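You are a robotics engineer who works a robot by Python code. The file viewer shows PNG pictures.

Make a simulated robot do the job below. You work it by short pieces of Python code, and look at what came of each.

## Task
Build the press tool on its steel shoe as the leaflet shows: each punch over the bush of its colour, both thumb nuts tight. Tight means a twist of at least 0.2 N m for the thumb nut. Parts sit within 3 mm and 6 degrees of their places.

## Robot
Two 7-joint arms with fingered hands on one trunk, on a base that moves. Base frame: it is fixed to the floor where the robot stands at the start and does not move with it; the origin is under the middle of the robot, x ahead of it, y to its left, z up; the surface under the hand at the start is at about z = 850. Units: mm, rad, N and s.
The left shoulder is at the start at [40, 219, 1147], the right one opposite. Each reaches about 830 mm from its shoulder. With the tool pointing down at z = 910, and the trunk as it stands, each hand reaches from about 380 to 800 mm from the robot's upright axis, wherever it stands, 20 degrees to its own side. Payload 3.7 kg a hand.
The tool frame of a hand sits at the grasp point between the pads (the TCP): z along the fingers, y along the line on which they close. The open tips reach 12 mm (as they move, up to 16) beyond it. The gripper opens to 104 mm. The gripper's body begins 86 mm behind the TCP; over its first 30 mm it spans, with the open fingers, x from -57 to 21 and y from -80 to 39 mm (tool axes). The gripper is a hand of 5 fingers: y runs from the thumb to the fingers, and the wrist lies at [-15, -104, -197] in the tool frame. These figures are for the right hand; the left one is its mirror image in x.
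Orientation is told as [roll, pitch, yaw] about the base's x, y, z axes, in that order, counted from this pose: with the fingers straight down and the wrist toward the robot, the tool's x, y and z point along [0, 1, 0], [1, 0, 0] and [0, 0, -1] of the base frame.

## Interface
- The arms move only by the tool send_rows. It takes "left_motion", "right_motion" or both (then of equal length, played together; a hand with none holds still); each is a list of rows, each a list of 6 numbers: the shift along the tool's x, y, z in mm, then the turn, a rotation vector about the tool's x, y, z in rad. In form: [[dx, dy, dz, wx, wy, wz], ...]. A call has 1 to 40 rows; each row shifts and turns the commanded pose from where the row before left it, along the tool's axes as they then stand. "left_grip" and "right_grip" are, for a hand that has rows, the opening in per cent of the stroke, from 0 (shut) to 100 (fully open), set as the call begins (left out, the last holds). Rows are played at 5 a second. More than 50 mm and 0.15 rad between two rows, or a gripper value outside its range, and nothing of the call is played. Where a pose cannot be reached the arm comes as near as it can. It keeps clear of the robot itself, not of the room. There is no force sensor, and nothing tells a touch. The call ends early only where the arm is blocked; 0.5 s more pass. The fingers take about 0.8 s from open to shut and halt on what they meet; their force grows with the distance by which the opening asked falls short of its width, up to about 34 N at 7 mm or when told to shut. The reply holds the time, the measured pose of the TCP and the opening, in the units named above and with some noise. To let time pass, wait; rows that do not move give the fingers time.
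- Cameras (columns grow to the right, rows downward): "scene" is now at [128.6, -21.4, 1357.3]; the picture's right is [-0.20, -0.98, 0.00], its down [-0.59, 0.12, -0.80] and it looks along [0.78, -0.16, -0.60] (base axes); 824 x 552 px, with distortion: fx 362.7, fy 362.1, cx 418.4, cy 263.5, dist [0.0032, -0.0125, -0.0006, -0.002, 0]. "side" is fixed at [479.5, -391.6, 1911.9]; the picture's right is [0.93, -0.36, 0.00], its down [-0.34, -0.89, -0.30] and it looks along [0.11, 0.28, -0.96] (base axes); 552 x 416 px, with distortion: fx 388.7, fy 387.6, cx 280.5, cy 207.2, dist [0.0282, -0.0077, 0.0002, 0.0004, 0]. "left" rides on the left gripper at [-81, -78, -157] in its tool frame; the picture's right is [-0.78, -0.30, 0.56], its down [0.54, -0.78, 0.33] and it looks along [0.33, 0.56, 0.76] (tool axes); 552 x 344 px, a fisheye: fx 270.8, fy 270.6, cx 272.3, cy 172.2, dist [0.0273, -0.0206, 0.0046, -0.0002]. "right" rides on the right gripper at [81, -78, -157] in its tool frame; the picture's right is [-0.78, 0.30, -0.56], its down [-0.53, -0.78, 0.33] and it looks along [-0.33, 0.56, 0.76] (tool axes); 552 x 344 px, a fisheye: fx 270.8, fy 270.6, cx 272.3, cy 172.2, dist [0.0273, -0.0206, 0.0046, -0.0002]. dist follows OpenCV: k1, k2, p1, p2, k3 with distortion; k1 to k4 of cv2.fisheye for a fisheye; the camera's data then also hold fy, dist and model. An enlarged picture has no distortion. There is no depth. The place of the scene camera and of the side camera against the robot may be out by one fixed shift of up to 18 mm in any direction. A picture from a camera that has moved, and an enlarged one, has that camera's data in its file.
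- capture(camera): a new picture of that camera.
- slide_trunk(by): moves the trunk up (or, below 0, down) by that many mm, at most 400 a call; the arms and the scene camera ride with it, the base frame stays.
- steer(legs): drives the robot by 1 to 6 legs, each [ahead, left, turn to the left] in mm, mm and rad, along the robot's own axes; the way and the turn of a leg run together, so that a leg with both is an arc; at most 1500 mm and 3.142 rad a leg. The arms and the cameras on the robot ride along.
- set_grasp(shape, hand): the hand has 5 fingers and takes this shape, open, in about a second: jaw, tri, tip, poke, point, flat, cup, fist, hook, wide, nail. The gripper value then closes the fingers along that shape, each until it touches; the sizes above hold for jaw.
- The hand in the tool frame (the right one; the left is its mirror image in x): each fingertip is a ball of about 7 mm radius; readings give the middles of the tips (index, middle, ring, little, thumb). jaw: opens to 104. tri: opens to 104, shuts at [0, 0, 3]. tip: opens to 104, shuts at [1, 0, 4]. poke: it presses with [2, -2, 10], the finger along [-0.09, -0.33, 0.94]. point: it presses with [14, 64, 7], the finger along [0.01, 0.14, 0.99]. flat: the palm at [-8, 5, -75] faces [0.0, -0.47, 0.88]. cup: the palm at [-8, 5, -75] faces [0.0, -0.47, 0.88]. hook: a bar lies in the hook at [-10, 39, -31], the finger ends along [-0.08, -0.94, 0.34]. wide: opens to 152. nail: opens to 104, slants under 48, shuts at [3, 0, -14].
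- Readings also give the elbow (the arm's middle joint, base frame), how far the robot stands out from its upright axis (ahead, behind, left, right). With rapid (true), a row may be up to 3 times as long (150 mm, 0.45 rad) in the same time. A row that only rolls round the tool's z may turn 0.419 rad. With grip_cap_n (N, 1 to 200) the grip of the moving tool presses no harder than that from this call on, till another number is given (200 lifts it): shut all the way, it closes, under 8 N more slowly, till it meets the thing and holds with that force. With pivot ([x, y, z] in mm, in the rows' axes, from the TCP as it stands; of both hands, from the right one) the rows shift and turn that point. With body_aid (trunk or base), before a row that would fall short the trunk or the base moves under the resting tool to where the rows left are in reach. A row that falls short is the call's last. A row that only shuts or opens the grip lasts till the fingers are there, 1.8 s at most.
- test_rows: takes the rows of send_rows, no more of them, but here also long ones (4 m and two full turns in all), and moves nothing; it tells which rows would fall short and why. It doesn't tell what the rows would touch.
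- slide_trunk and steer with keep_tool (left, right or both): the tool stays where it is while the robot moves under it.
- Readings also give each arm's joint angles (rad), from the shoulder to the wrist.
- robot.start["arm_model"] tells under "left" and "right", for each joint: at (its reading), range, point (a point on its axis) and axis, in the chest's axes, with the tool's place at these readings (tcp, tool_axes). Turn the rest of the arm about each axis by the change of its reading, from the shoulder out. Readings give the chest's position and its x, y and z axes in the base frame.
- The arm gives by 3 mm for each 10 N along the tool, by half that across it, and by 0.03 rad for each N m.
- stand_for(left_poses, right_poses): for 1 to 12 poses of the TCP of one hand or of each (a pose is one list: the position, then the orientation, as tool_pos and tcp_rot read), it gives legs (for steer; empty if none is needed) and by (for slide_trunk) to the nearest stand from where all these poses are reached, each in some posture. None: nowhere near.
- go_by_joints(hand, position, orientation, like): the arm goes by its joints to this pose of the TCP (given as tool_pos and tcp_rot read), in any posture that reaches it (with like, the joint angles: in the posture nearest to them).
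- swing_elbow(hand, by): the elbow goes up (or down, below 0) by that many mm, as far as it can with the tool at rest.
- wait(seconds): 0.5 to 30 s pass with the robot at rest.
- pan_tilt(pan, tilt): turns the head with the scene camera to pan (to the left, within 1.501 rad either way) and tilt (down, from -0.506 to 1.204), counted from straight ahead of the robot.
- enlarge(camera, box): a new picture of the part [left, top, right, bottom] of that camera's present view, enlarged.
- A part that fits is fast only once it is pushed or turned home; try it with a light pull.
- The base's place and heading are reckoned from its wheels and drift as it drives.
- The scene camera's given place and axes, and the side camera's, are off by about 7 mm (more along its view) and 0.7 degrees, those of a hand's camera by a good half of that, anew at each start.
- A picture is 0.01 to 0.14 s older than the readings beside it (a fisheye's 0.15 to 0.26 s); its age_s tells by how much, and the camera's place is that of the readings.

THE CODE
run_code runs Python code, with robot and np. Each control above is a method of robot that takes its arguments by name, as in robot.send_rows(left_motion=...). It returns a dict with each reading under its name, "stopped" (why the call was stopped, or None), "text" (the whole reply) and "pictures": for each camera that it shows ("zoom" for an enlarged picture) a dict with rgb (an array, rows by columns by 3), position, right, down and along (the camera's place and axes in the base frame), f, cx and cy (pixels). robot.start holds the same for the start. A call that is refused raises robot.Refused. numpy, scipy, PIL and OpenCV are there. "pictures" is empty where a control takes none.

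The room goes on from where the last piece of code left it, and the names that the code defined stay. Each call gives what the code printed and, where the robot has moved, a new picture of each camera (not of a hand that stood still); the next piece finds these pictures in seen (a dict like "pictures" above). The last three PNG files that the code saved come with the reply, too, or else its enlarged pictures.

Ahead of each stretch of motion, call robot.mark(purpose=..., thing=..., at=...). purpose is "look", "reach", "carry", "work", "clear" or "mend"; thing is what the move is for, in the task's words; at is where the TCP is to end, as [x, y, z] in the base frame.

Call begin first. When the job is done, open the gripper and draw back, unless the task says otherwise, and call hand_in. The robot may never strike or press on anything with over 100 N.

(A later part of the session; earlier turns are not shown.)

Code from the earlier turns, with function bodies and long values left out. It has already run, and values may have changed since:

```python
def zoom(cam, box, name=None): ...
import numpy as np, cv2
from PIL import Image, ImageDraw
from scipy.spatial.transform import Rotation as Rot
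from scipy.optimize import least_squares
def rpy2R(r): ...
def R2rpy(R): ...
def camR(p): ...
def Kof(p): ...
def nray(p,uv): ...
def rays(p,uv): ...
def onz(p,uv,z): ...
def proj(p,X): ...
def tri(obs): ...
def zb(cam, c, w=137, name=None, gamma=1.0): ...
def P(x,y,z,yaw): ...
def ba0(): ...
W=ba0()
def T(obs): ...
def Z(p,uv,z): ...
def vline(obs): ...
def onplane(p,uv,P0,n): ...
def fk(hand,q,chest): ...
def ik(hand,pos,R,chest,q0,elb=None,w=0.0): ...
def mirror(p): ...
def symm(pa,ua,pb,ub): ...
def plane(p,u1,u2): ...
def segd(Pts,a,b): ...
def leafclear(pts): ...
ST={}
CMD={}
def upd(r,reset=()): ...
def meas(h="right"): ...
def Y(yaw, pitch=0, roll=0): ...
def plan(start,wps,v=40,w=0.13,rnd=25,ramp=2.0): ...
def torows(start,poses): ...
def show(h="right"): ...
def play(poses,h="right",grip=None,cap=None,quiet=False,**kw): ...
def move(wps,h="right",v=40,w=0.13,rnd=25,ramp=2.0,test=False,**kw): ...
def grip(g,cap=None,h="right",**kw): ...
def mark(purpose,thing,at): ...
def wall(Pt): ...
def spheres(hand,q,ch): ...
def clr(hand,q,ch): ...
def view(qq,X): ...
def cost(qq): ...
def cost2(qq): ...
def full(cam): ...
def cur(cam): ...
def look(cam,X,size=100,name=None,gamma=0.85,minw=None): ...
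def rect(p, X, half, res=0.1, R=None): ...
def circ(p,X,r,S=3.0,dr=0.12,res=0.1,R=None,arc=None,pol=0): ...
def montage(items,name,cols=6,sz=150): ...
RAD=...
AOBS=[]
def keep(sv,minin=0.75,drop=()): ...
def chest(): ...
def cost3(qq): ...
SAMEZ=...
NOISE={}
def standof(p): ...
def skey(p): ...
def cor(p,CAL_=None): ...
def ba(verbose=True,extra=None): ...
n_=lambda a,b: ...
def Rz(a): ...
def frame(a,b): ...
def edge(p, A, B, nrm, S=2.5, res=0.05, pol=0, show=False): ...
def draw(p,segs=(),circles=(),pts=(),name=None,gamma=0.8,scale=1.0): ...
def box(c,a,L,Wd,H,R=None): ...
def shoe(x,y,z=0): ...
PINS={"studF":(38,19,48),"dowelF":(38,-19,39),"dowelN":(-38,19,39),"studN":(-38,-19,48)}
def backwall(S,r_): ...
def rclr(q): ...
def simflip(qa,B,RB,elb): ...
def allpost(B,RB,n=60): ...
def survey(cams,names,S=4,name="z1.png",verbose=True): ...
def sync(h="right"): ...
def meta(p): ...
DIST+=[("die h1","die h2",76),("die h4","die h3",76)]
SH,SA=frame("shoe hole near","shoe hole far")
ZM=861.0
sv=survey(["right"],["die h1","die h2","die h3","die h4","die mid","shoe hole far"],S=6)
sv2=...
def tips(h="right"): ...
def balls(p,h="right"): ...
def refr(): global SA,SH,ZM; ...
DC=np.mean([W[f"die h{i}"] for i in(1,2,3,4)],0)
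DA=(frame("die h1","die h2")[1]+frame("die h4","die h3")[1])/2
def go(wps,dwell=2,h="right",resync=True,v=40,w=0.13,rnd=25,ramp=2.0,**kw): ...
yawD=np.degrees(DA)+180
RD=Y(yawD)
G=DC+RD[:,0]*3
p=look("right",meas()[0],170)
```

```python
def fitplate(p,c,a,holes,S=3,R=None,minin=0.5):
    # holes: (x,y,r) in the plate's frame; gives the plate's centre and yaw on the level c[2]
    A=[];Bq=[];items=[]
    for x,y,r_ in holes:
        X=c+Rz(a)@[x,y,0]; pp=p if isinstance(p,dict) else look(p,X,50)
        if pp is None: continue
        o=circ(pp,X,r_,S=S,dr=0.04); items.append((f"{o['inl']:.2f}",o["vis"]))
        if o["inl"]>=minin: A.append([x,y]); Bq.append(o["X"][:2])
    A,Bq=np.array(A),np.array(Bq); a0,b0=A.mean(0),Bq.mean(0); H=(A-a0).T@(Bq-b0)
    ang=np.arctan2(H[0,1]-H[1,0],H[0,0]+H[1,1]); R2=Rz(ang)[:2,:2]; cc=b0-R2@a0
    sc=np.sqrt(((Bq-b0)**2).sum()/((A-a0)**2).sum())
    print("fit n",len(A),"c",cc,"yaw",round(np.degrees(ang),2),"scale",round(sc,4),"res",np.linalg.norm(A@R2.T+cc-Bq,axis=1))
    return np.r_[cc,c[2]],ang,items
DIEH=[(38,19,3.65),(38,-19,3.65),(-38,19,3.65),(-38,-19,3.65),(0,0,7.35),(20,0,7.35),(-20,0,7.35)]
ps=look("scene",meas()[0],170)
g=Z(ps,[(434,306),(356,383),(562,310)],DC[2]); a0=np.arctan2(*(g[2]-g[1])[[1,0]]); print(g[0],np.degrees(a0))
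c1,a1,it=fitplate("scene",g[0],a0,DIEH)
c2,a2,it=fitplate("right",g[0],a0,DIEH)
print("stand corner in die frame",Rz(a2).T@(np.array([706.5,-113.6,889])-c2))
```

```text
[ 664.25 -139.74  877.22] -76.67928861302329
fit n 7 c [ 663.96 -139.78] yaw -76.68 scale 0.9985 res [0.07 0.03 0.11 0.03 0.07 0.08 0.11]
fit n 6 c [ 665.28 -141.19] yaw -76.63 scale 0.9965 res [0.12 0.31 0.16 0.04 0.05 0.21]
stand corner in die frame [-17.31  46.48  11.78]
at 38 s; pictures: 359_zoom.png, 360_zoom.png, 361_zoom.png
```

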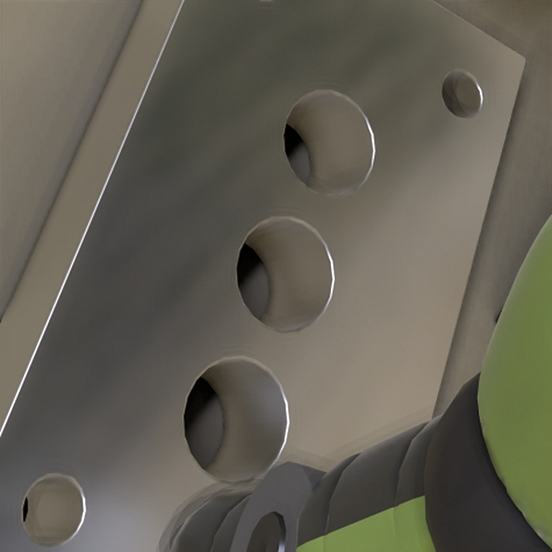

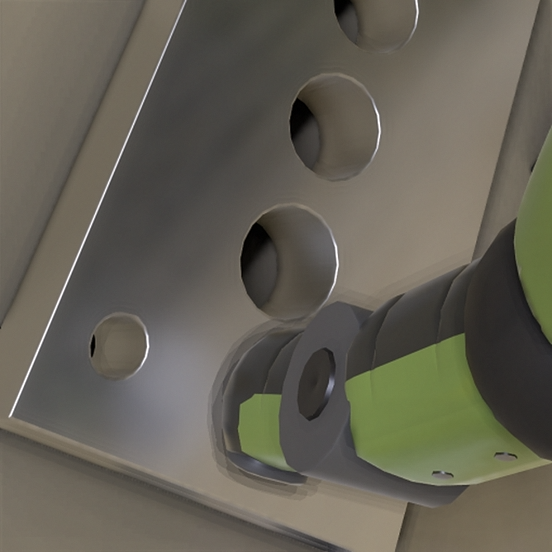

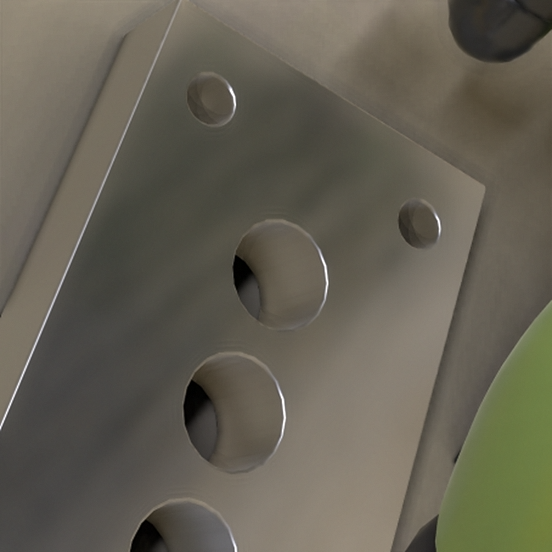

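```python
def tiny(): Image.fromarray(np.zeros((8,8,3),np.uint8)).save("t.png")
DC=(c1+c2)/2; DA=a2
AOBS[:]=[((k.replace("die","middie") if k.startswith("die") else k),m,uv) for k,m,uv in AOBS]
for k in list(W):
    if k.startswith("die"): W["mid"+k]=W[k].copy()
SAMEZ[0]+=["middie h1","middie h2","middie h3","middie h4","middie mid"]; DIST+=[("middie h1","middie h2",76),("middie h4","middie h3",76)]
yawD=np.degrees(DA)+90; RD=Y(yawD); G=DC-RD[:,0]*0.5; G[2]=ZM+12
mark("mend","die block",G)
r=upd(robot.set_grasp(shape="jaw",hand="right"))
p0,R0_=meas()
r=go([(p0+[-8,-6,38],Y(90)),(G+[-6,0,62],Y(25)),(G+[0,0,34],RD)],grip=70,rnd=15)
c2,a2,it=fitplate("right",DC,DA,DIEH); print(ST["right_fingertips"])
p=look("right",meas()[0],150); draw(p,circles=balls(p),name="z3.png",scale=1.2)
```

```text
right t 42.5 pos [ 664.9 -139.7  907.9] rpy [-0.29  0.17 13.24] err [0.16 1.27 0.63] [-0.32  0.1  -0.14] w 72.8 elb [432.8, -426.1, 1189.7] q [ 1.03  1.39 -1.41  2.05  0.68 -0.97  1.2 ]
fit n 5 c [ 663.33 -139.95] yaw -76.52 scale 0.9945 res [0.38 0.13 0.23 0.05 0.25]
[[6.4, 42.5, 4.0], [-10.9, 42.7, 4.0], [-27.0, 44.9, 0.8], [-41.9, 45.6, -13.3], [-0.1, -43.6, 2.7]]
at 43 s; pictures: scene, right, side, z3.png
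```

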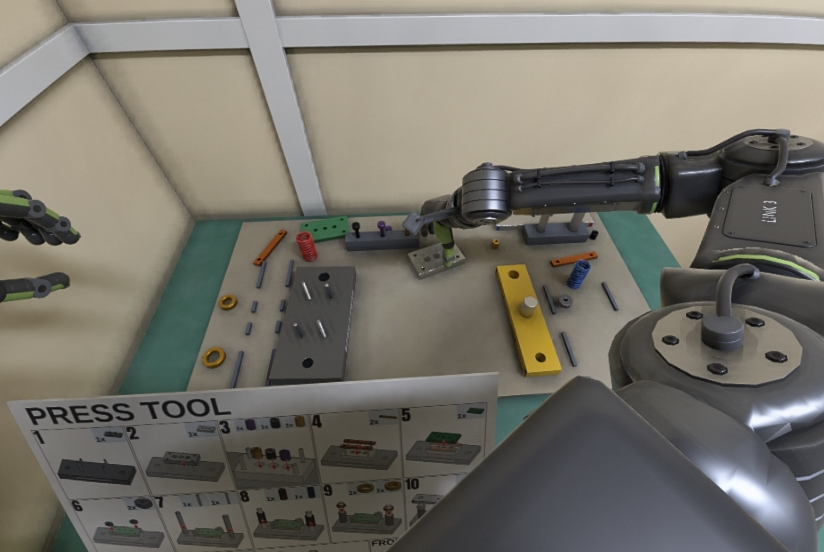

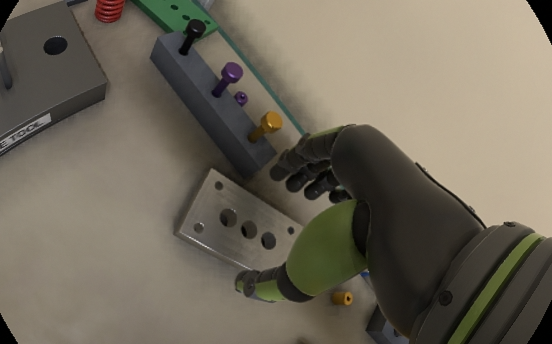

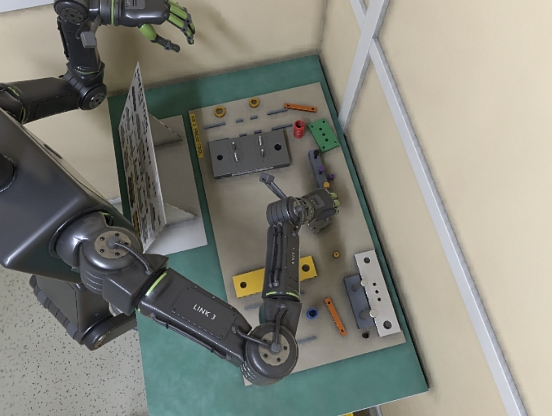

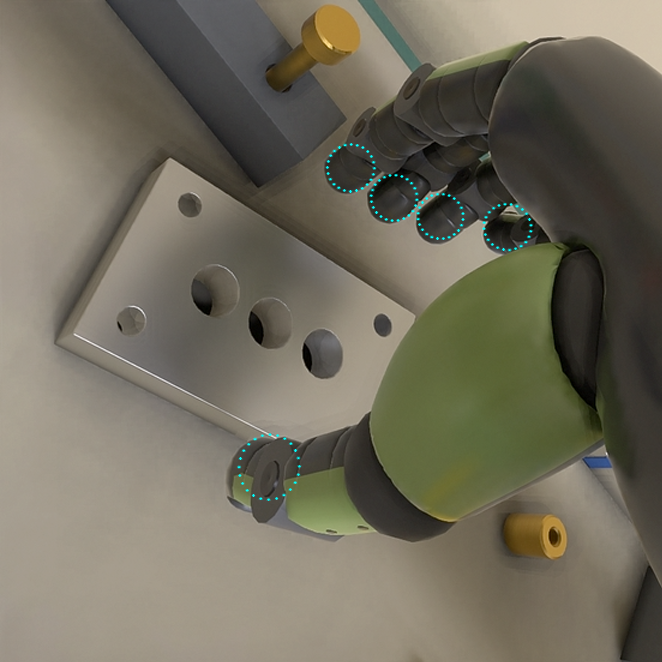

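```python
G=c2-RD[:,0]*1.0; G[2]=ZM+11.7
mark("reach","die block",G)
r=go([(G,RD)],v=14,dwell=0)
r=grip(42); print(ST["right_fingertips"]); GP=meas()
mark("carry","die block",shoe(0,0,75))
r=go([(G+[0,0,25],RD)],v=12,dwell=2,resync=False)
print(ST["right_fingertips"])
p=look("scene",meas()[0],170); draw(p,circles=balls(p),name="z2.png"); p=look("right",meas()[0],150); draw(p,circles=balls(p),name="z3.png",scale=1.2)
```

```text
right t 43.8 pos [ 664.4 -140.1  872.8] rpy [ 0.06 -0.46 13.35] err [ 0.83  0.82 -0.17] [ 0.16 -0.43 -0.02] w 72.8 elb [437.2, -418.8, 1181.0] q [ 0.96  1.36 -1.44  2.    0.57 -0.9   1.27]
right t 45.1 pos [ 663.  -139.9  872.8] rpy [ 0.06 -0.29 13.75] err [-0.57  1.02 -0.17] [ 0.12 -0.27  0.38] w 45.0 elb [436.5, -420.7, 1182.0] q [ 0.96  1.36 -1.44  2.    0.58 -0.89  1.27]
[[6.0, 33.2, 4.5], [-10.5, 34.2, 4.1], [-27.4, 33.9, -0.1], [-43.6, 28.5, -12.1], [-0.2, -32.7, 2.7]]
right t 47.0 pos [ 663.4 -139.9  896.4] rpy [ 0.06 -0.17 13.52] err [-0.17  1.02 -1.57] [ 0.1  -0.15  0.15] w 48.9 elb [432.0, -426.5, 1189.5] q [ 0.99  1.39 -1.41  2.05  0.65 -0.94  1.22]
[[5.4, 33.0, 4.2], [-10.9, 33.0, 3.7], [-28.2, 33.6, -0.1], [-43.6, 28.5, -12.1], [0.8, -35.0, 2.4]]
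at 47 s; pictures: scene, right, side, z2.png, z3.png
```

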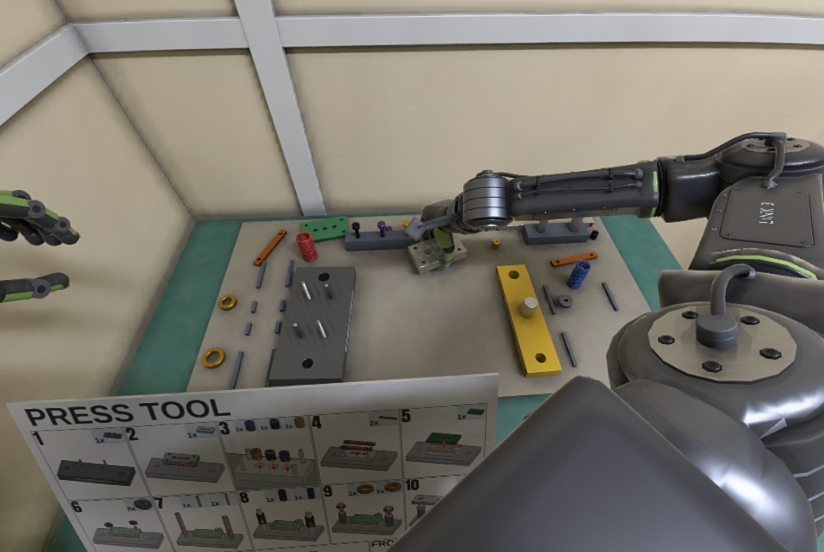

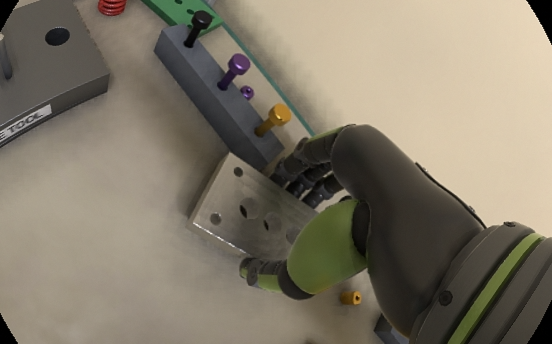

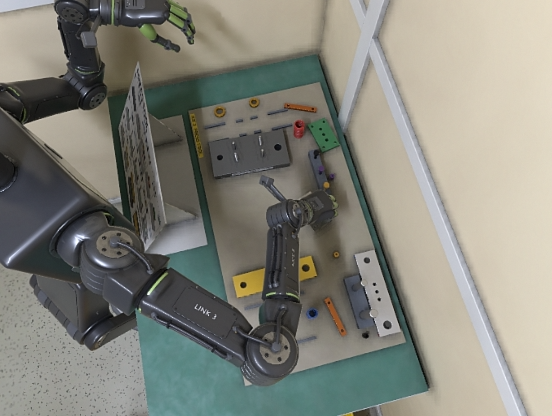

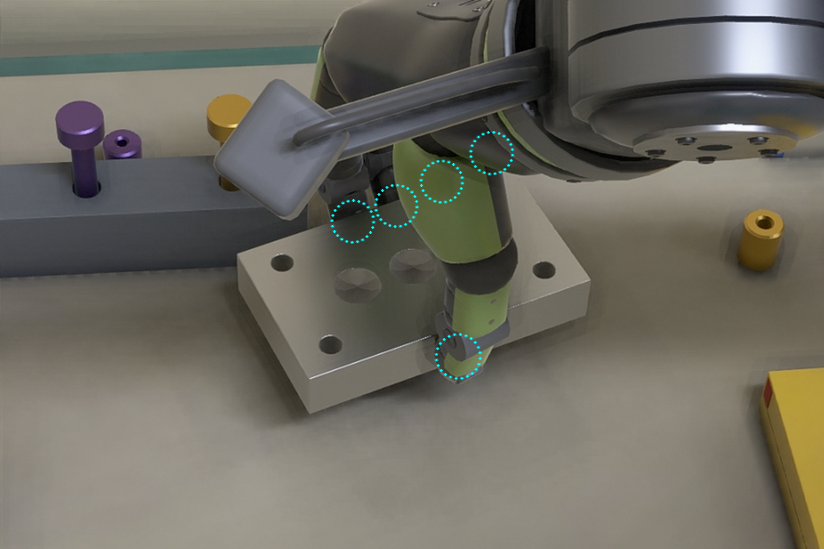

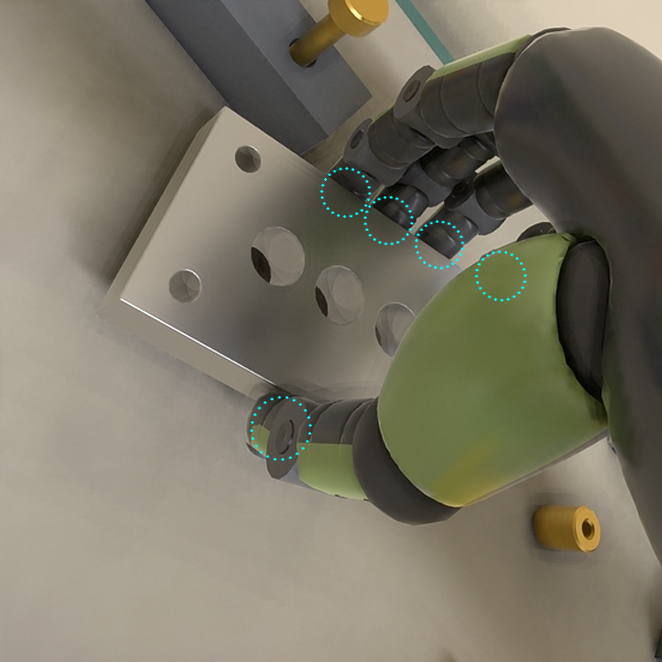

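```python
lib6=r'''
def raydist(o,v,X): return np.cross(v,X-o)
def fit6(c,R,pics,circles=(),edges=(),S=2.0,minin=0.6,prior=(5,5,5,.1,.1,.1),camsig=0.0,name=None,it=2,skip=(),quiet=False):
    # circles: (x,y,z,r); edges: (A,B) in the part's frame; pics: list of pictures
    c0,R0_=np.array(c,float),R; c=c0.copy()
    for k in range(it):
        ob=[];items=[]
        for ip,p in enumerate(pics):
            q=cor(p); o=q["position"]; H_,W_=p["rgb"].shape[:2]
            def inside(X):
                u=proj(q,X); return 5<u[0]<W_-5 and 5<u[1]<H_-5
            for j,f in enumerate(circles):
                X=c+R@np.array(f[:3],float)
                if (ip,j) in skip or not inside(X): continue
                m=circ(p,X,f[3],S=S if k==0 else 0.8,dr=0.04,R=R); items.append((f"{ip}.{j} {m['inl']:.2f}",m["vis"]))
                if m["inl"]>=minin: v=m["X"]-o; ob.append((ip,"c",np.array(f[:3],float),None,o,v/np.linalg.norm(v),j))
            for j,(A,B) in enumerate(edges):
                if (ip,"e",j) in skip: continue
                A,B=np.array(A,float),np.array(B,float); Aw,Bw=c+R@A,c+R@B; M=(Aw+Bw)/2
                if not(inside(Aw) and inside(Bw)): continue
                n=np.cross(Bw-Aw,M-o); n/=np.linalg.norm(n); e=edge(p,Aw,Bw,n,S if k==0 else 0.8)
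                if e and abs(e[0][1])>0.6: v=M+n*e[0][0]-o; ob.append((ip,"e",A,B,o,v/np.linalg.norm(v),j))
        def res(x):
            cc=c0+x[:3]; RR=Rot.from_rotvec(x[3:6]).as_matrix()@R0_; out=[]
            for ip,ty,A,B,o,v,j in ob:
                oo=o+(x[6+3*ip:9+3*ip] if ip>0 else 0)
                if ty=="c": out.extend(np.cross(v,cc+RR@A-oo)/0.1)
                else:
                    n=np.cross(RR@(B-A),v); out.append(n@(cc+RR@A-oo)/np.linalg.norm(n)/0.2)
            return np.r_[out,x[:6]/np.array(prior),x[6:]/max(camsig,1e-3)]
        s=least_squares(res,np.zeros(6+3*len(pics)),loss="soft_l1",f_scale=2.0,x_scale=np.r_[1,1,1,.01,.01,.01,np.ones(3*len(pics))])
        c=c0+s.x[:3]; R=Rot.from_rotvec(s.x[3:6]).as_matrix()@R0_
    sd=np.sqrt(np.diag(np.linalg.pinv(s.jac.T@s.jac))); i=0; rs=[]
    for ip,ty,A,B,o,v,j in ob:
        if ty=="c": rs.append(f"{ip}.{j}:{np.linalg.norm(s.fun[i:i+3])*.1:.2f}"); i+=3
        else: rs.append(f"{ip}.e{j}:{s.fun[i]*.2:.2f}"); i+=1
    if not quiet: print("fit c",c,"rpy",Rot.from_matrix(R).as_euler("xyz",degrees=True),"sd",sd[:3],np.degrees(sd[3:6])," ".join(rs))
    if name and items: montage(items,name,cols=8,sz=100)
    return c,R
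def reg(cam,names,S=3.0,minin=0.7,items=None,store=False):
    # set this camera's present pose right against fixed marks
    ob=[]; b=cur(cam); NOISE.pop(skey(b),None)
    for k in names:
        p=look(cam,W[k],40)
        if p is None: continue
        m=circ(p,W[k],RAD[k],S=S,dr=0.05 if RAD[k]>3 else 0.12,res=0.1 if RAD[k]>3 else 0.06)
        if items is not None: items.append((f"{cam[:2]} {k[:9]} {m['inl']:.1f}",m["vis"]))
        if m["inl"]>=minin:
            ob.append((k,p,m["uv"],m["X"]-W[k]))
            if store: AOBS.append((k,meta(p),m["uv"]))
    if not ob: print("reg",cam,"no marks"); return
    key=skey(ob[0][1])
    def res(x):
        NOISE[key]=x*[1,1,1,.001,.001,.001]; out=[]
        for k,p,uv,_ in ob:
            q=cor(p); out.extend(np.cross(rays(q,uv)[0],W[k]-q["position"])/0.1)
        return np.r_[out,x/[.8,.8,.8,2,2,2]]
    s=least_squares(res,np.zeros(6),loss="soft_l1",f_scale=2.0); f=res(s.x); NOISE[skey(b)]=NOISE[key]
    print("reg",cam,s.x," ".join(f"{k}({dx[0]:.1f},{dx[1]:.1f}):{np.linalg.norm(f[3*i:3*i+3])*.1:.2f}" for i,(k,p,uv,dx) in enumerate(ob)))
def inhand(c,R):
    p,Rt=meas(); return Rt.T@(c-p),Rt.T@R
def held(H,pose=None):
    p,Rt=pose or meas(); return p+Rt@H[0],Rt@H[1]
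def tcpfor(H,c,R):
    Rt=R@H[1].T; return c-Rt@H[0],Rt
def eul(R): return Rot.from_matrix(R).as_euler("xyz",degrees=True)
'''
exec(lib6)
DIEC=[(x,y,0,r_) for x,y,r_ in DIEH]
c=c2+(meas()[0]-GP[0]); R=Rz(a2)
pr=look("right",c,130); ps=look("scene",c,130)
c,R=fit6(c,R,[pr,ps],DIEC,S=3,camsig=1.0,name="z1.png")
HD=inhand(c,R); print(HD[0],eul(R))
for k,(x,y,h) in PINS.items(): W[k]=shoe(x,y,h); RAD[k]=2.1
items=[]
for cam in("scene","left"): reg(cam,["shoe hole far","shoe hole near"],items=items)
for k in PINS:
    ob=[]
    for cam in("scene","left"):
        p=look(cam,W[k],40); m=circ(p,W[k],2.1,S=1.5,dr=0.2,res=0.05); items.append((f"{k} {m['r']:.2f} {m['inl']:.1f}",m["vis"])); ob.append((p,m["uv"]))
    X,e=T(ob); print(k,Rz(SA).T@(X-SH),e)
montage(items,"z2.png",cols=6,sz=130)
```

```text
fit c [ 663.2  -139.3   900.41] rpy [ -0.06  -1.13 -77.36] sd [0.2  0.12 0.34] [0.2  0.31 0.13] 0.2:0.10 0.3:0.10 0.4:0.13 0.5:0.12 0.6:0.16 1.1:0.10 1.2:0.09 1.3:0.09 1.4:0.17 1.6:0.12
[ 0.63 -0.04 -4.01] [ -0.06  -1.13 -77.36]
reg scene [-0.04  0.12  0.18 -0.86  0.07 -0.08] shoe hole far(0.9,0.0):0.01 shoe hole near(0.6,0.0):0.01
reg left [-0.2   0.02 -0.48 -0.35 -0.54 -0.33] shoe hole far(0.0,-0.2):0.02 shoe hole near(0.2,-0.1):0.03
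studF [38.09 19.02 48.71] [0.12 0.12]
dowelF [ 37.98 -19.02  39.99] [0.04 0.04]
dowelN [-38.02  19.08  39.95] [0.05 0.05]
studN [-37.9  -19.06  48.73] [0.04 0.04]
at 47 s; pictures: z1.png, z2.png
```

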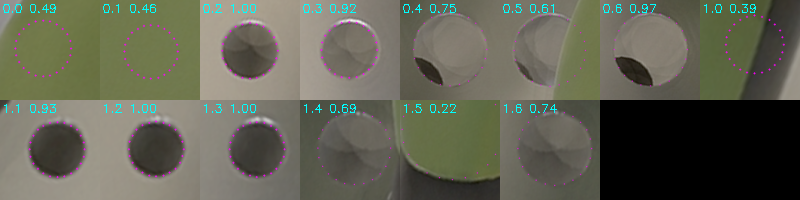

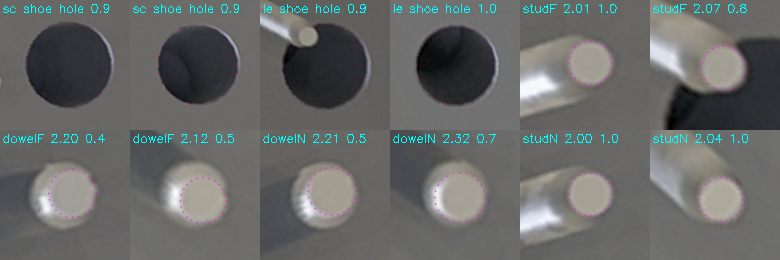

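```python
for k,(x,y,h) in PINS.items(): W[k]=shoe(x,y,48.7 if "stud" in k else 39.8); RAD[k]=2.03
RS=Rz(SA)
pT,RT=tcpfor(HD,shoe(0,0,48.7+5+16),RS)
p0,R0_=meas(); print(pT,np.degrees(R2rpy(RT)))
mark("carry","die block",pT-[0,0,54])
r=go([(np.r_[p0[:2]+[-12,8],pT[2]+8],Y(20)),(pT+[0,0,9],RT),(pT,RT)],rnd=20,v=[30,38,10])
items=[]
for cam in("scene","left","right"): reg(cam,["shoe hole far","shoe hole near"],items=items)
c,R=held(HD); pics=[look(cam,c,130) for cam in("right","scene","left")]
c,R=fit6(c,R,pics,DIEC,S=2,camsig=0.2,name="z1.png")
print("die in shoe frame",RS.T@(c-SH),eul(RS.T@R))
draw(pics[1],box(c,0,100,58,16,R),circles=[(W[k],2) for k in PINS],name="z2.png"); draw(pics[2],box(c,0,100,58,16,R),circles=[(W[k],2) for k in PINS],name="z3.png")
```

```text
[564.02  95.1  949.96] [ 1.19 -0.25 80.56]
right t 50.4 pos [563.5  94.  949.8] rpy [ 1.15  0.   80.33] err [-0.52 -1.1  -0.16] [-0.25  0.   -0.23] w 47.2 elb [518.8, -307.2, 1163.3] q [ 1.25  0.91 -1.43  1.95  1.29 -0.89  0.12]
reg scene [ 0.06  0.18 -0.03 -0.68  0.2  -0.26] shoe hole near(0.7,0.2):0.00
reg left [-0.14 -0.53  0.44  1.37 -1.05 -0.77] shoe hole near(-1.6,0.5):0.01
reg right [ 0.04 -1.02  0.07  1.21  0.11  0.56] shoe hole near(0.4,-1.4):0.01
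fit c [564.    94.12 953.8 ] rpy [ -0.46  -0.56 -10.4 ] sd [0.11 0.1  0.21] [0.2  0.1  0.05] 0.2:0.05 0.3:0.10 0.4:0.17 0.6:0.07 1.0:0.05 1.2:0.09 1.3:0.06 1.4:0.06 1.5:0.04 1.6:0.30 2.1:0.04 2.2:0.07 2.3:0.06 2.4:0.04 2.5:0.03 2.6:0.03
die in shoe frame [ 0.71 -0.9  69.52] [-0.46 -0.56 -0.08]
at 50 s; pictures: scene, right, side, z1.png, z2.png, z3.png
```

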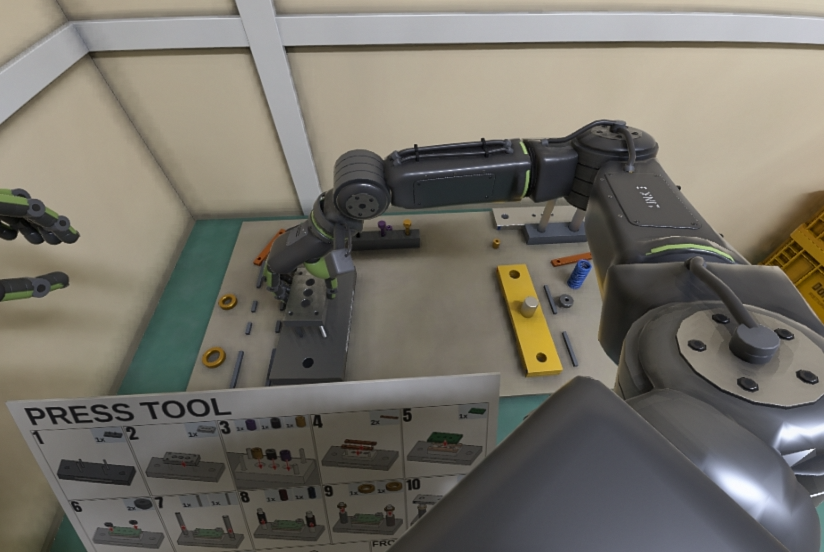

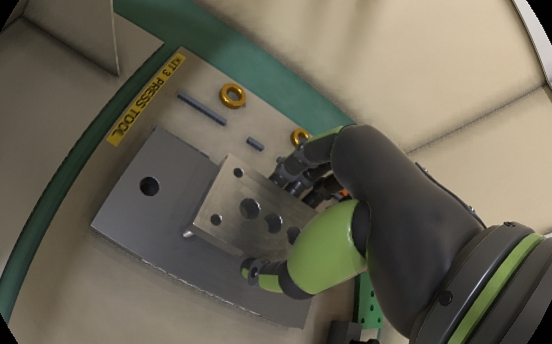

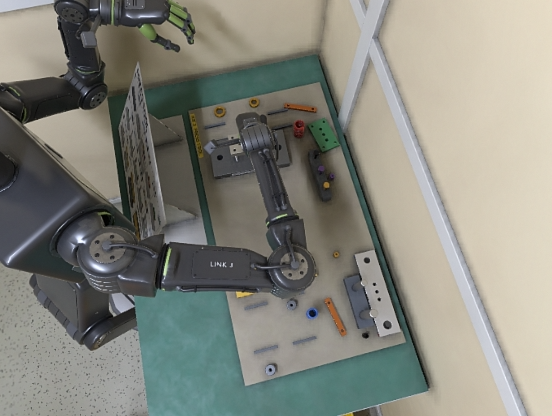

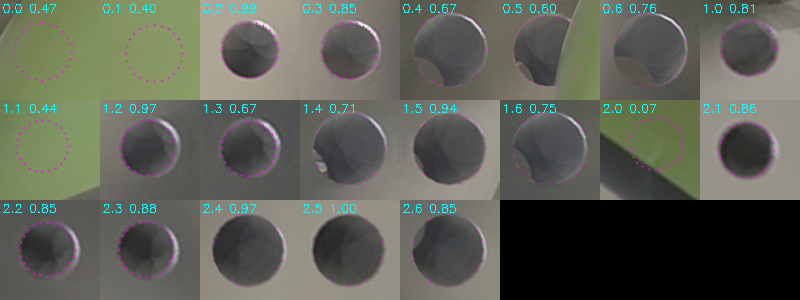

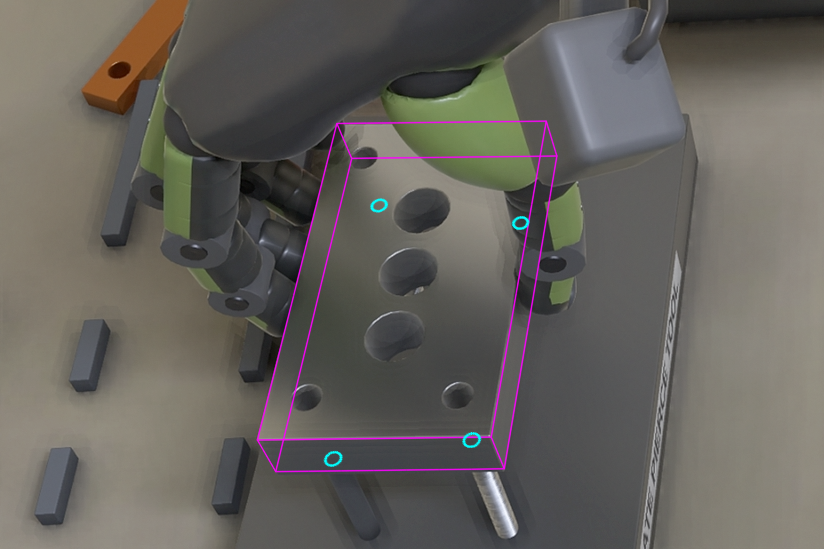

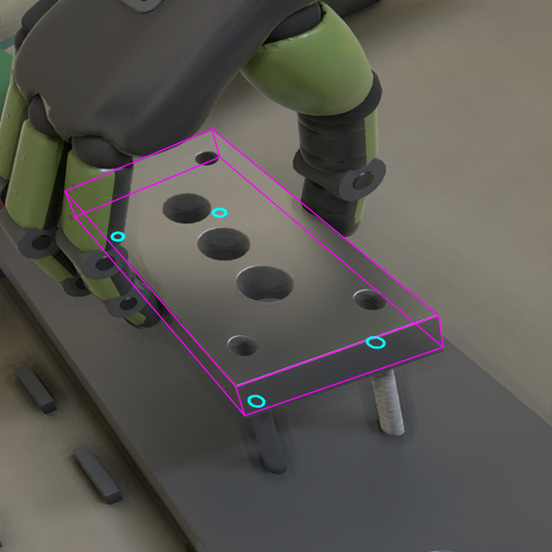

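```python
HD=inhand(c,R)
def rel(H):
    c,R=held(H); print("  part in shoe frame",RS.T@(c-SH),eul(RS.T@R)); return c,R
r=go([tcpfor(HD,shoe(0,0,65.5),RS)],v=3,dwell=0); c,R=rel(HD)
if np.linalg.norm((c-SH)[:2])<0.8:
    r=go([tcpfor(HD,shoe(0,0,58),RS)],v=3,dwell=1); rel(HD)
tiny()
```

```text
right t 51.7 pos [564.2  95.1 945.5] rpy [ 1.83 -0.57 80.62] err [ 1.27  0.05 -0.28] [0.12 0.11 0.21] w 47.6 elb [519.6, -302.5, 1160.2] q [ 1.23  0.91 -1.43  1.94  1.3  -0.87  0.1 ]
  part in shoe frame [ 1.25  0.27 65.21] [0.1  0.13 0.21]
at 52 s; pictures: scene, right, side, t.png
```

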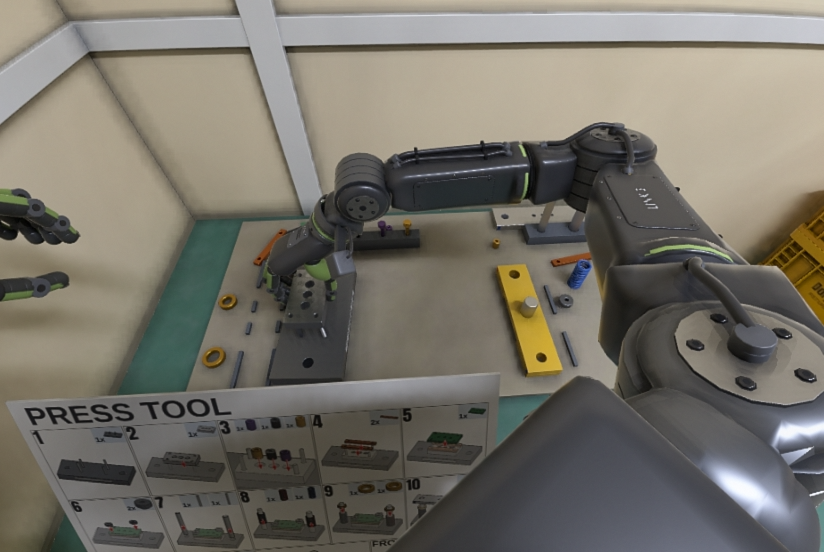

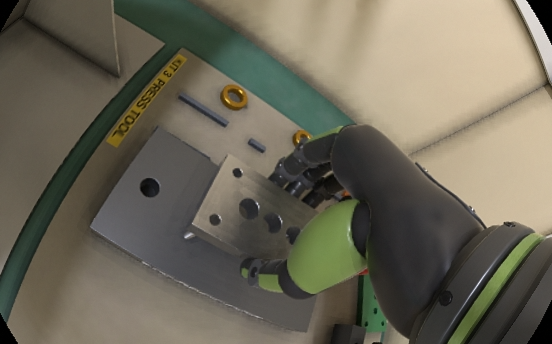

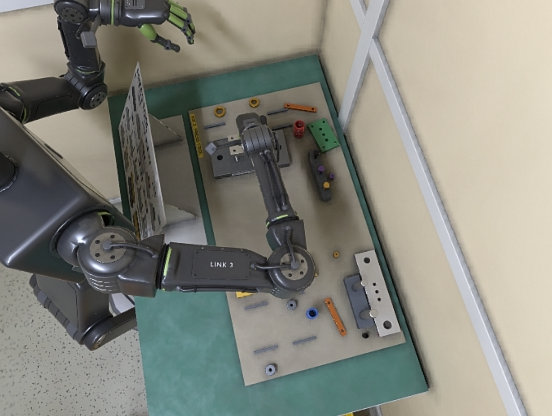

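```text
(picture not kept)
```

```python
r=go([tcpfor(HD,shoe(0,0,64.8),RS)],v=3,dwell=0); c,R=rel(HD)
if np.linalg.norm((c-SH)[:2])<0.9:
    r=go([tcpfor(HD,shoe(0,0,58),RS)],v=3,dwell=1); rel(HD)
tiny()
```

```text
right t 52.3 pos [563.7  95.1 945.9] rpy [ 1.89 -0.4  80.27] err [0.77 0.05 0.82] [-0.03  0.2  -0.14] w 47.6 elb [519.6, -302.5, 1160.2] q [ 1.23  0.91 -1.43  1.95  1.29 -0.87  0.12]
  part in shoe frame [ 0.76  0.19 65.61] [-0.07  0.19 -0.14]
right t 53.5 pos [563.6  94.1 938.1] rpy [ 1.43 -0.46 80.33] err [ 0.67 -0.95 -0.18] [-0.06 -0.26 -0.08] w 47.6 elb [518.7, -303.8, 1153.7] q [ 1.22  0.91 -1.44  1.94  1.27 -0.86  0.12]
  part in shoe frame [ 0.81 -0.82 57.82] [-0.01 -0.27 -0.08]
at 54 s; pictures: scene, right, side, t.png
```

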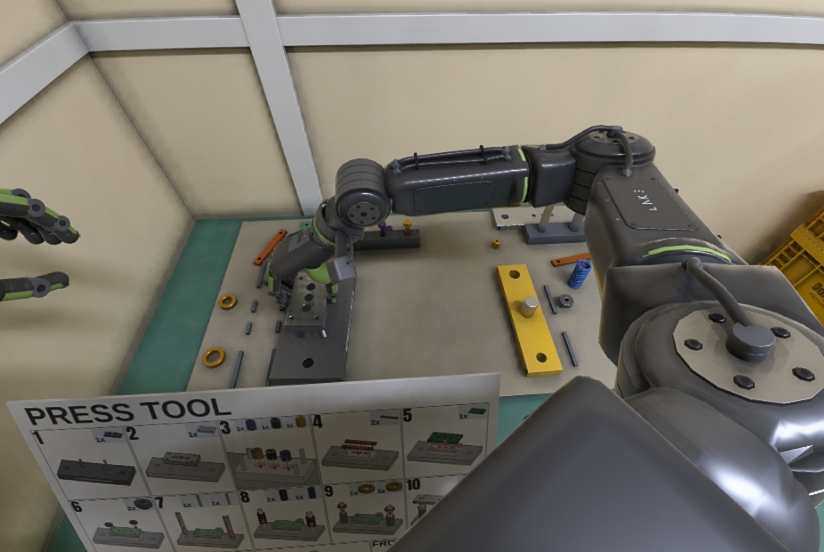

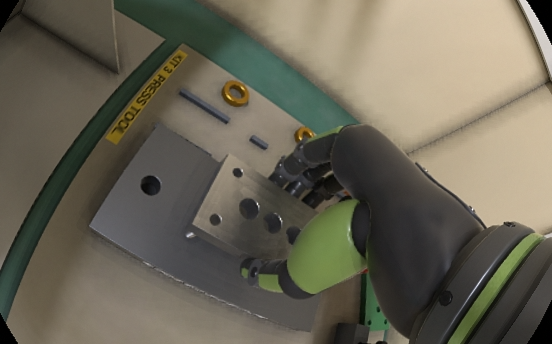

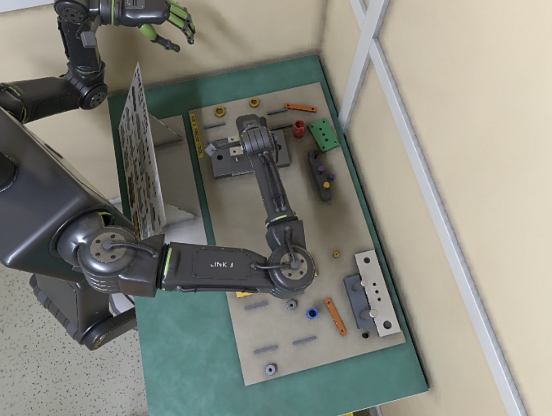

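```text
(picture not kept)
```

```python
r=go([tcpfor(HD,shoe(0,0,50),RS),tcpfor(HD,shoe(0,0,15.5),RS)],v=[4,8],dwell=1,rnd=0); c,R=rel(HD)
for cam in("scene","left","right"): reg(cam,["shoe hole far","shoe hole near"])
pics=[look(cam,c,130) for cam in("right","scene","left")]
c,R=fit6(c,R,pics,DIEC,S=2,camsig=0.2)
print("die in shoe frame",RS.T@(c-SH),eul(RS.T@R))
draw(pics[2],box(c,0,100,58,16,R),name="z3.png")
```

```text
right t 55.6 pos [562.5  95.3 897.3] rpy [ 1.6  -0.4  80.56] err [-0.43  0.25  1.52] [-0.08 -0.09  0.15] w 47.8 elb [515.9, -297.8, 1139.5] q [ 1.14  0.89 -1.46  1.89  1.21 -0.79  0.09]
  part in shoe frame [-0.48  0.17 17.02] [-0.07 -0.1   0.15]
reg scene [ 0.11  0.02  0.03 -0.05  0.43 -0.13] shoe hole near(0.1,0.4):0.00
reg left [-0.24 -0.78  0.7   2.08 -1.71 -1.04] shoe hole near(-2.5,0.6):0.02
reg right [ 0.91 -0.56  0.34  0.58  1.06  0.26] shoe hole near(-0.8,-1.2):0.02
fit c [563.08  95.85 902.57] rpy [  0.28   0.15 -10.42] sd [0.12 0.1  0.22] [0.46 0.18 0.1 ] 0.2:0.06 0.4:0.14 0.5:0.08 0.6:0.10 1.0:0.06 1.4:0.14 1.5:0.08 1.6:0.12 2.4:0.02 2.5:0.07 2.6:0.07
die in shoe frame [-0.5   0.64 18.28] [ 0.28  0.15 -0.1 ]
at 56 s; pictures: scene, right, side, z3.png
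```

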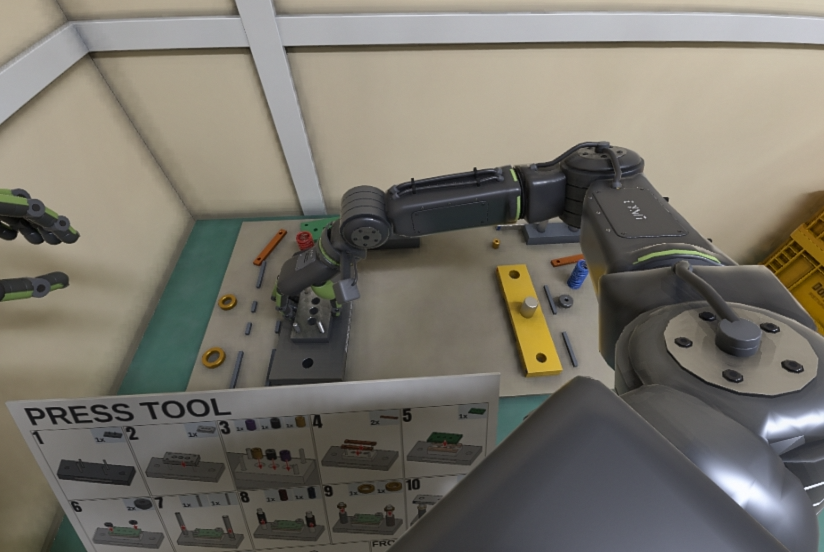

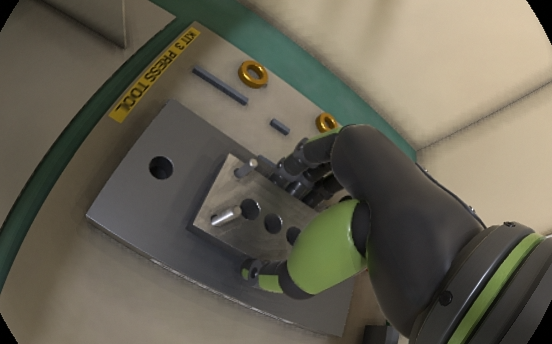

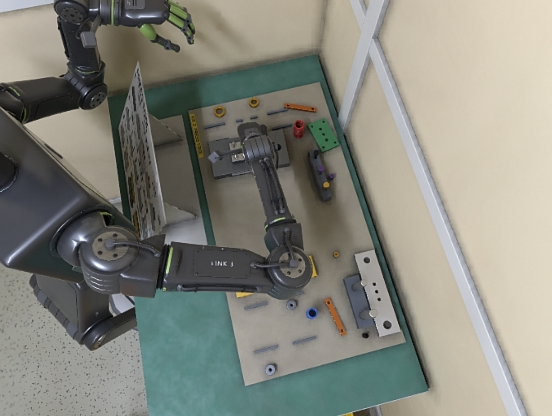

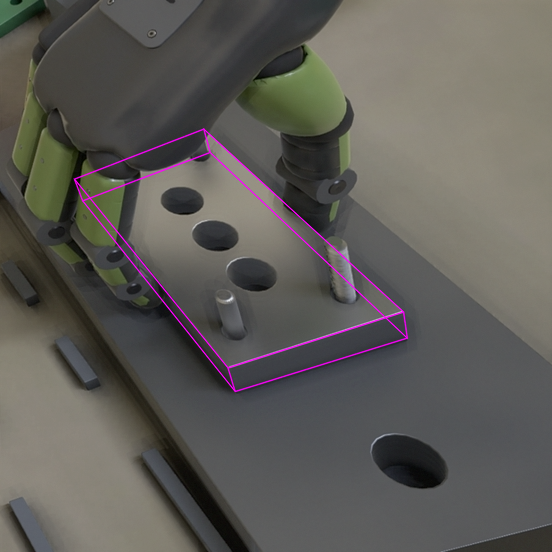

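```python
p0,R0_=CMD["right"]
r=go([(p0+[0,0,-2.0],R0_)],v=3,dwell=0,resync=False); rel(HD)
mark("clear","die block",p0+[0,0,60])
r=grip(70)
for cam in("scene","left","right"): reg(cam,["shoe hole far","shoe hole near","studN"])
pics=[look(cam,c,130) for cam in("right","scene","left")]
c,R=fit6(shoe(0,0,16),RS,pics,DIEC[4:],S=2,camsig=0.2,prior=(3,3,3,.005,.005,.02))
print("die in shoe frame",RS.T@(c-SH),eul(RS.T@R))
draw(pics[2],box(c,0,100,58,16,R),name="z3.png")
g1=look("side",[678,-266,870],90,"z1.png"); g2=look("side",[668,-483,870],90,"z2.png")
```

```text
right t 56.3 pos [562.5  95.4 896.9] rpy [ 1.6  -0.52 80.44] err [-0.43  0.35  3.12] [ 0.03 -0.1   0.03] w 47.8 elb [515.9, -297.8, 1139.5] q [ 1.14  0.88 -1.46  1.89  1.21 -0.79  0.09]
  part in shoe frame [-0.5   0.26 16.62] [ 0.05 -0.1   0.03]
right t 57.6 pos [562.4  97.4 895.2] rpy [ 1.49 -0.57 80.73] err [-0.53  2.35  1.42] [ 0.07 -0.23  0.32] w 74.6 elb [515.5, -296.1, 1135.8] q [ 1.14  0.88 -1.46  1.88  1.21 -0.78  0.09]
reg scene [ 0.11  0.08  0.01 -0.29  0.42 -0.2 ] shoe hole near(0.4,0.4):0.00
reg left [ 0.1  -0.47  0.39  0.98 -0.57 -1.3 ] shoe hole near(-1.2,0.8):0.03 studN(-1.3,0.8):0.02
reg right [-0.01 -0.84 -0.01  0.81 -0.02  0.34] shoe hole near(0.4,-1.0):0.01
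fit c [563.05  95.89 902.38] rpy [ -0.01   0.29 -10.41] sd [0.17 0.11 0.27] [0.29 0.2  0.14] 0.0:0.12 0.2:0.13 1.0:0.12 1.1:0.03 1.2:0.12 2.0:0.03 2.1:0.05 2.2:0.05
die in shoe frame [-0.55  0.67 18.1 ] [-0.01  0.29 -0.1 ]
at 58 s; pictures: scene, right, side, z3.png, z1.png, z2.png
```

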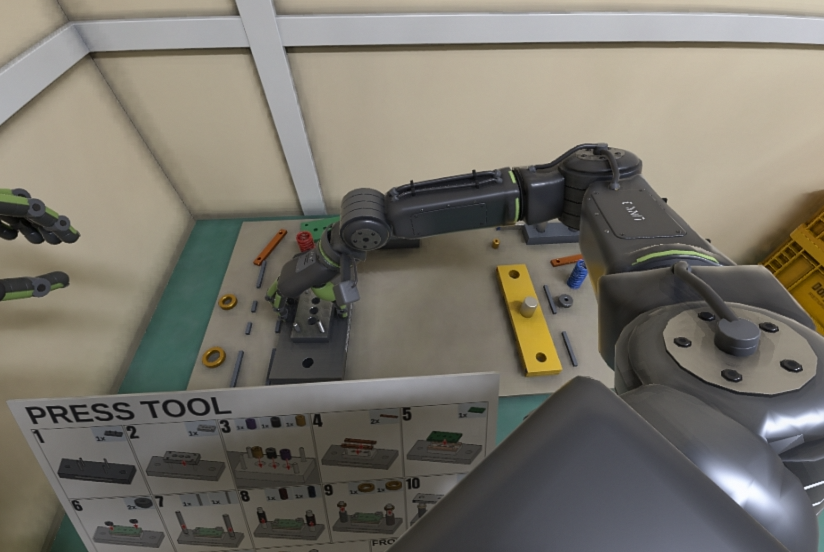

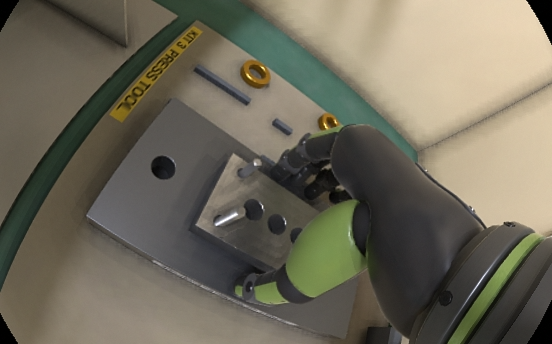

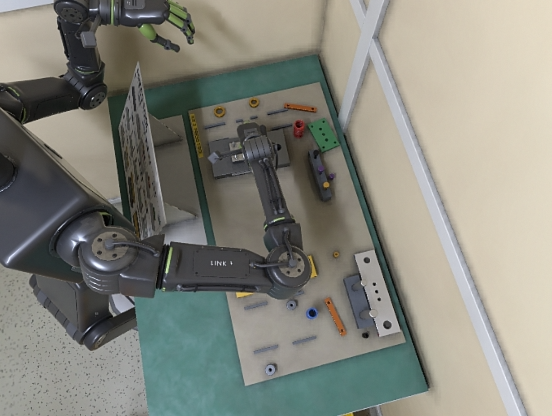

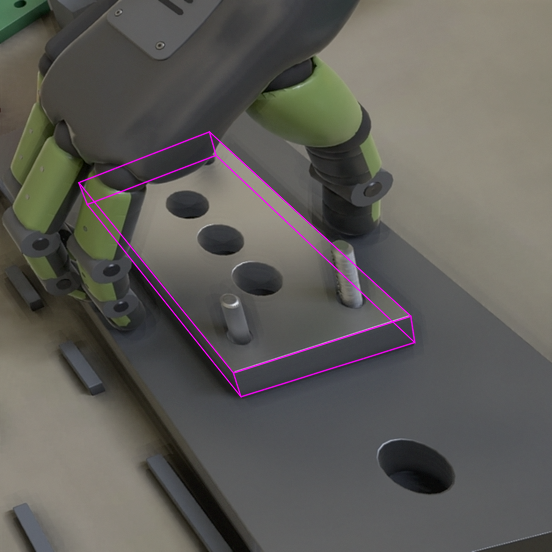

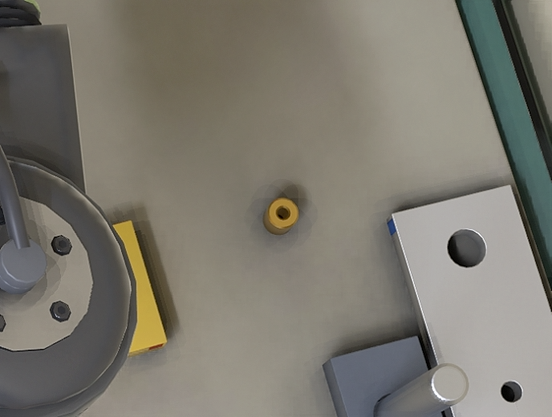

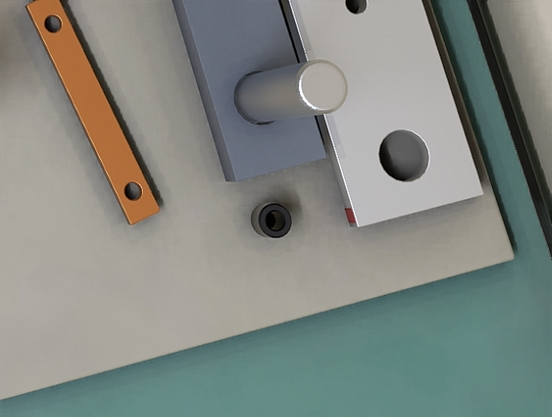

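```python
c47=np.array([663.2,-139.3,900.41]); R47=Rot.from_euler("xyz",[-0.06,-1.13,-77.36],degrees=True).as_matrix()
for p in (ps,pr):
    print("long side",edge(p,c47+R47@[-45,-29,-17],c47+R47@[-20,-29,-17],-R47[:,2],3),"top",edge(p,c47+R47@[-45,-29,0],c47+R47@[-20,-29,0],-R47[:,2],3))
    print("end",edge(p,c47+R47@[-50,-24,-17],c47+R47@[-50,24,-17],-R47[:,2],3),"top",edge(p,c47+R47@[-50,-24,0],c47+R47@[-50,24,0],-R47[:,2],3))
DIE=(c,R)
pl=look("left",shoe(-50,0,10),50,"z1.png",gamma=0.6)
print("now",edge(pl,c+R@[-50,-24,-17],c+R@[-50,24,-17],-R[:,2],4),edge(pl,c+R@[-50,-24,0],c+R@[-50,24,0],-R[:,2],3))
```

```text
long side [(1.65, -7.8)] top [(0.05, 12.7), (1.0, -10.5)]
end [(-0.7, -3.2)] top [(-1.85, -2.7), (-2.45, -1.9)]
long side [(0.35, -0.6), (1.05, 0.4), (2.4, -0.2)] top [(-1.75, 17.1), (-0.6, -15.0)]
end [(0.1, -4.0), (0.45, -3.8), (0.65, -3.8)] top [(-0.15, -2.4), (0.65, -1.7), (-0.85, -1.5)]
now [(0.7, 1.8), (-0.45, -0.8), (-0.7, -0.6)] [(0.35, -12.3), (-0.8, 11.8)]
at 58 s; pictures: z1.png
```

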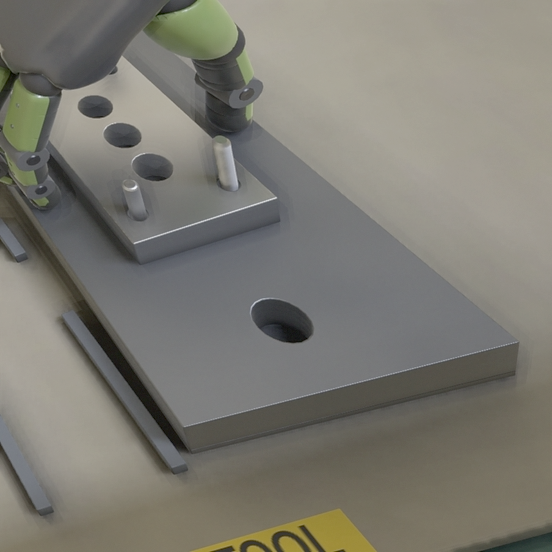

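```python
ZM=859.2
DT=DIE[0].copy(); DT[2]=SH[2]+18
for k,x in (("hole gold",-20),("hole black",0),("hole purple",20)): W[k]=DT+DIE[1]@[x,0,0]; W[k][2]=DT[2]; RAD[k]=7.35
def find(k,cams,r_,S=5,z=None,items=None,dr=0.12,minin=0.5):
    ob=[]
    for cam in cams:
        p=look(cam,W[k],45)
        if p is None: continue
        m=circ(p,W[k],r_,S=S,dr=dr)
        if items is not None: items.append((f"{cam[:2]} {k[:8]} {m['r']:.1f} {m['inl']:.1f}",m["vis"]))
        print("  ",cam,k,m["X"],f"r {m['r']:.2f} inl {m['inl']:.2f}")
        if m["inl"]>=minin: ob.append((p,m["uv"],m["X"]))
    return ob
W["gold bush"]=np.array([678.5,-268,ZM+18])
p0,R0_=meas()
A=W["gold bush"]+[-4,0,52]
r=go([(p0+[0,0,62],None),(np.array([640,-150,965]),Y(35)),(A,Y(15))],rnd=30,dwell=0)
mark("reach","gold bush",W["gold bush"])
r=upd(robot.set_grasp(shape="tip",hand="right")); print(ST["right_fingertips"],ST["right_grip_width"])
items=[]; ob=find("gold bush",["right","scene","side"],6.5,items=items); montage(items,"z1.png")
p=look("right",meas()[0]+[0,0,10],220); draw(p,circles=balls(p),name="z2.png")
p=look("scene",meas()[0]+[0,0,30],220); draw(p,circles=balls(p),name="z3.png")
```

```text
right t 61.0 pos [ 672.8 -269.8  927.4] rpy [ 0.17  0.06 14.9 ] err [-1.7 -1.8 -1.8] [ 0.15  0.1  -0.1 ] w 75.0 elb [358.5, -472.7, 1240.3] q [ 1.03  1.72 -1.44  1.95  1.02 -0.63  0.76]
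[[-0.5, 57.8, 1.9], [-9.0, -4.4, -47.1], [-26.0, -7.4, -52.7], [-37.1, -8.9, -57.8], [-0.6, -59.3, 2.3]] 97.8
   right gold bush [ 679.52 -268.13  877.2 ] r 6.84 inl 0.74
   scene gold bush [ 679.46 -269.53  877.2 ] r 6.99 inl 0.75
   side gold bush [ 677.83 -273.35  877.2 ] r 5.66 inl 0.24
at 62 s; pictures: scene, right, side, z1.png, z2.png, z3.png
```

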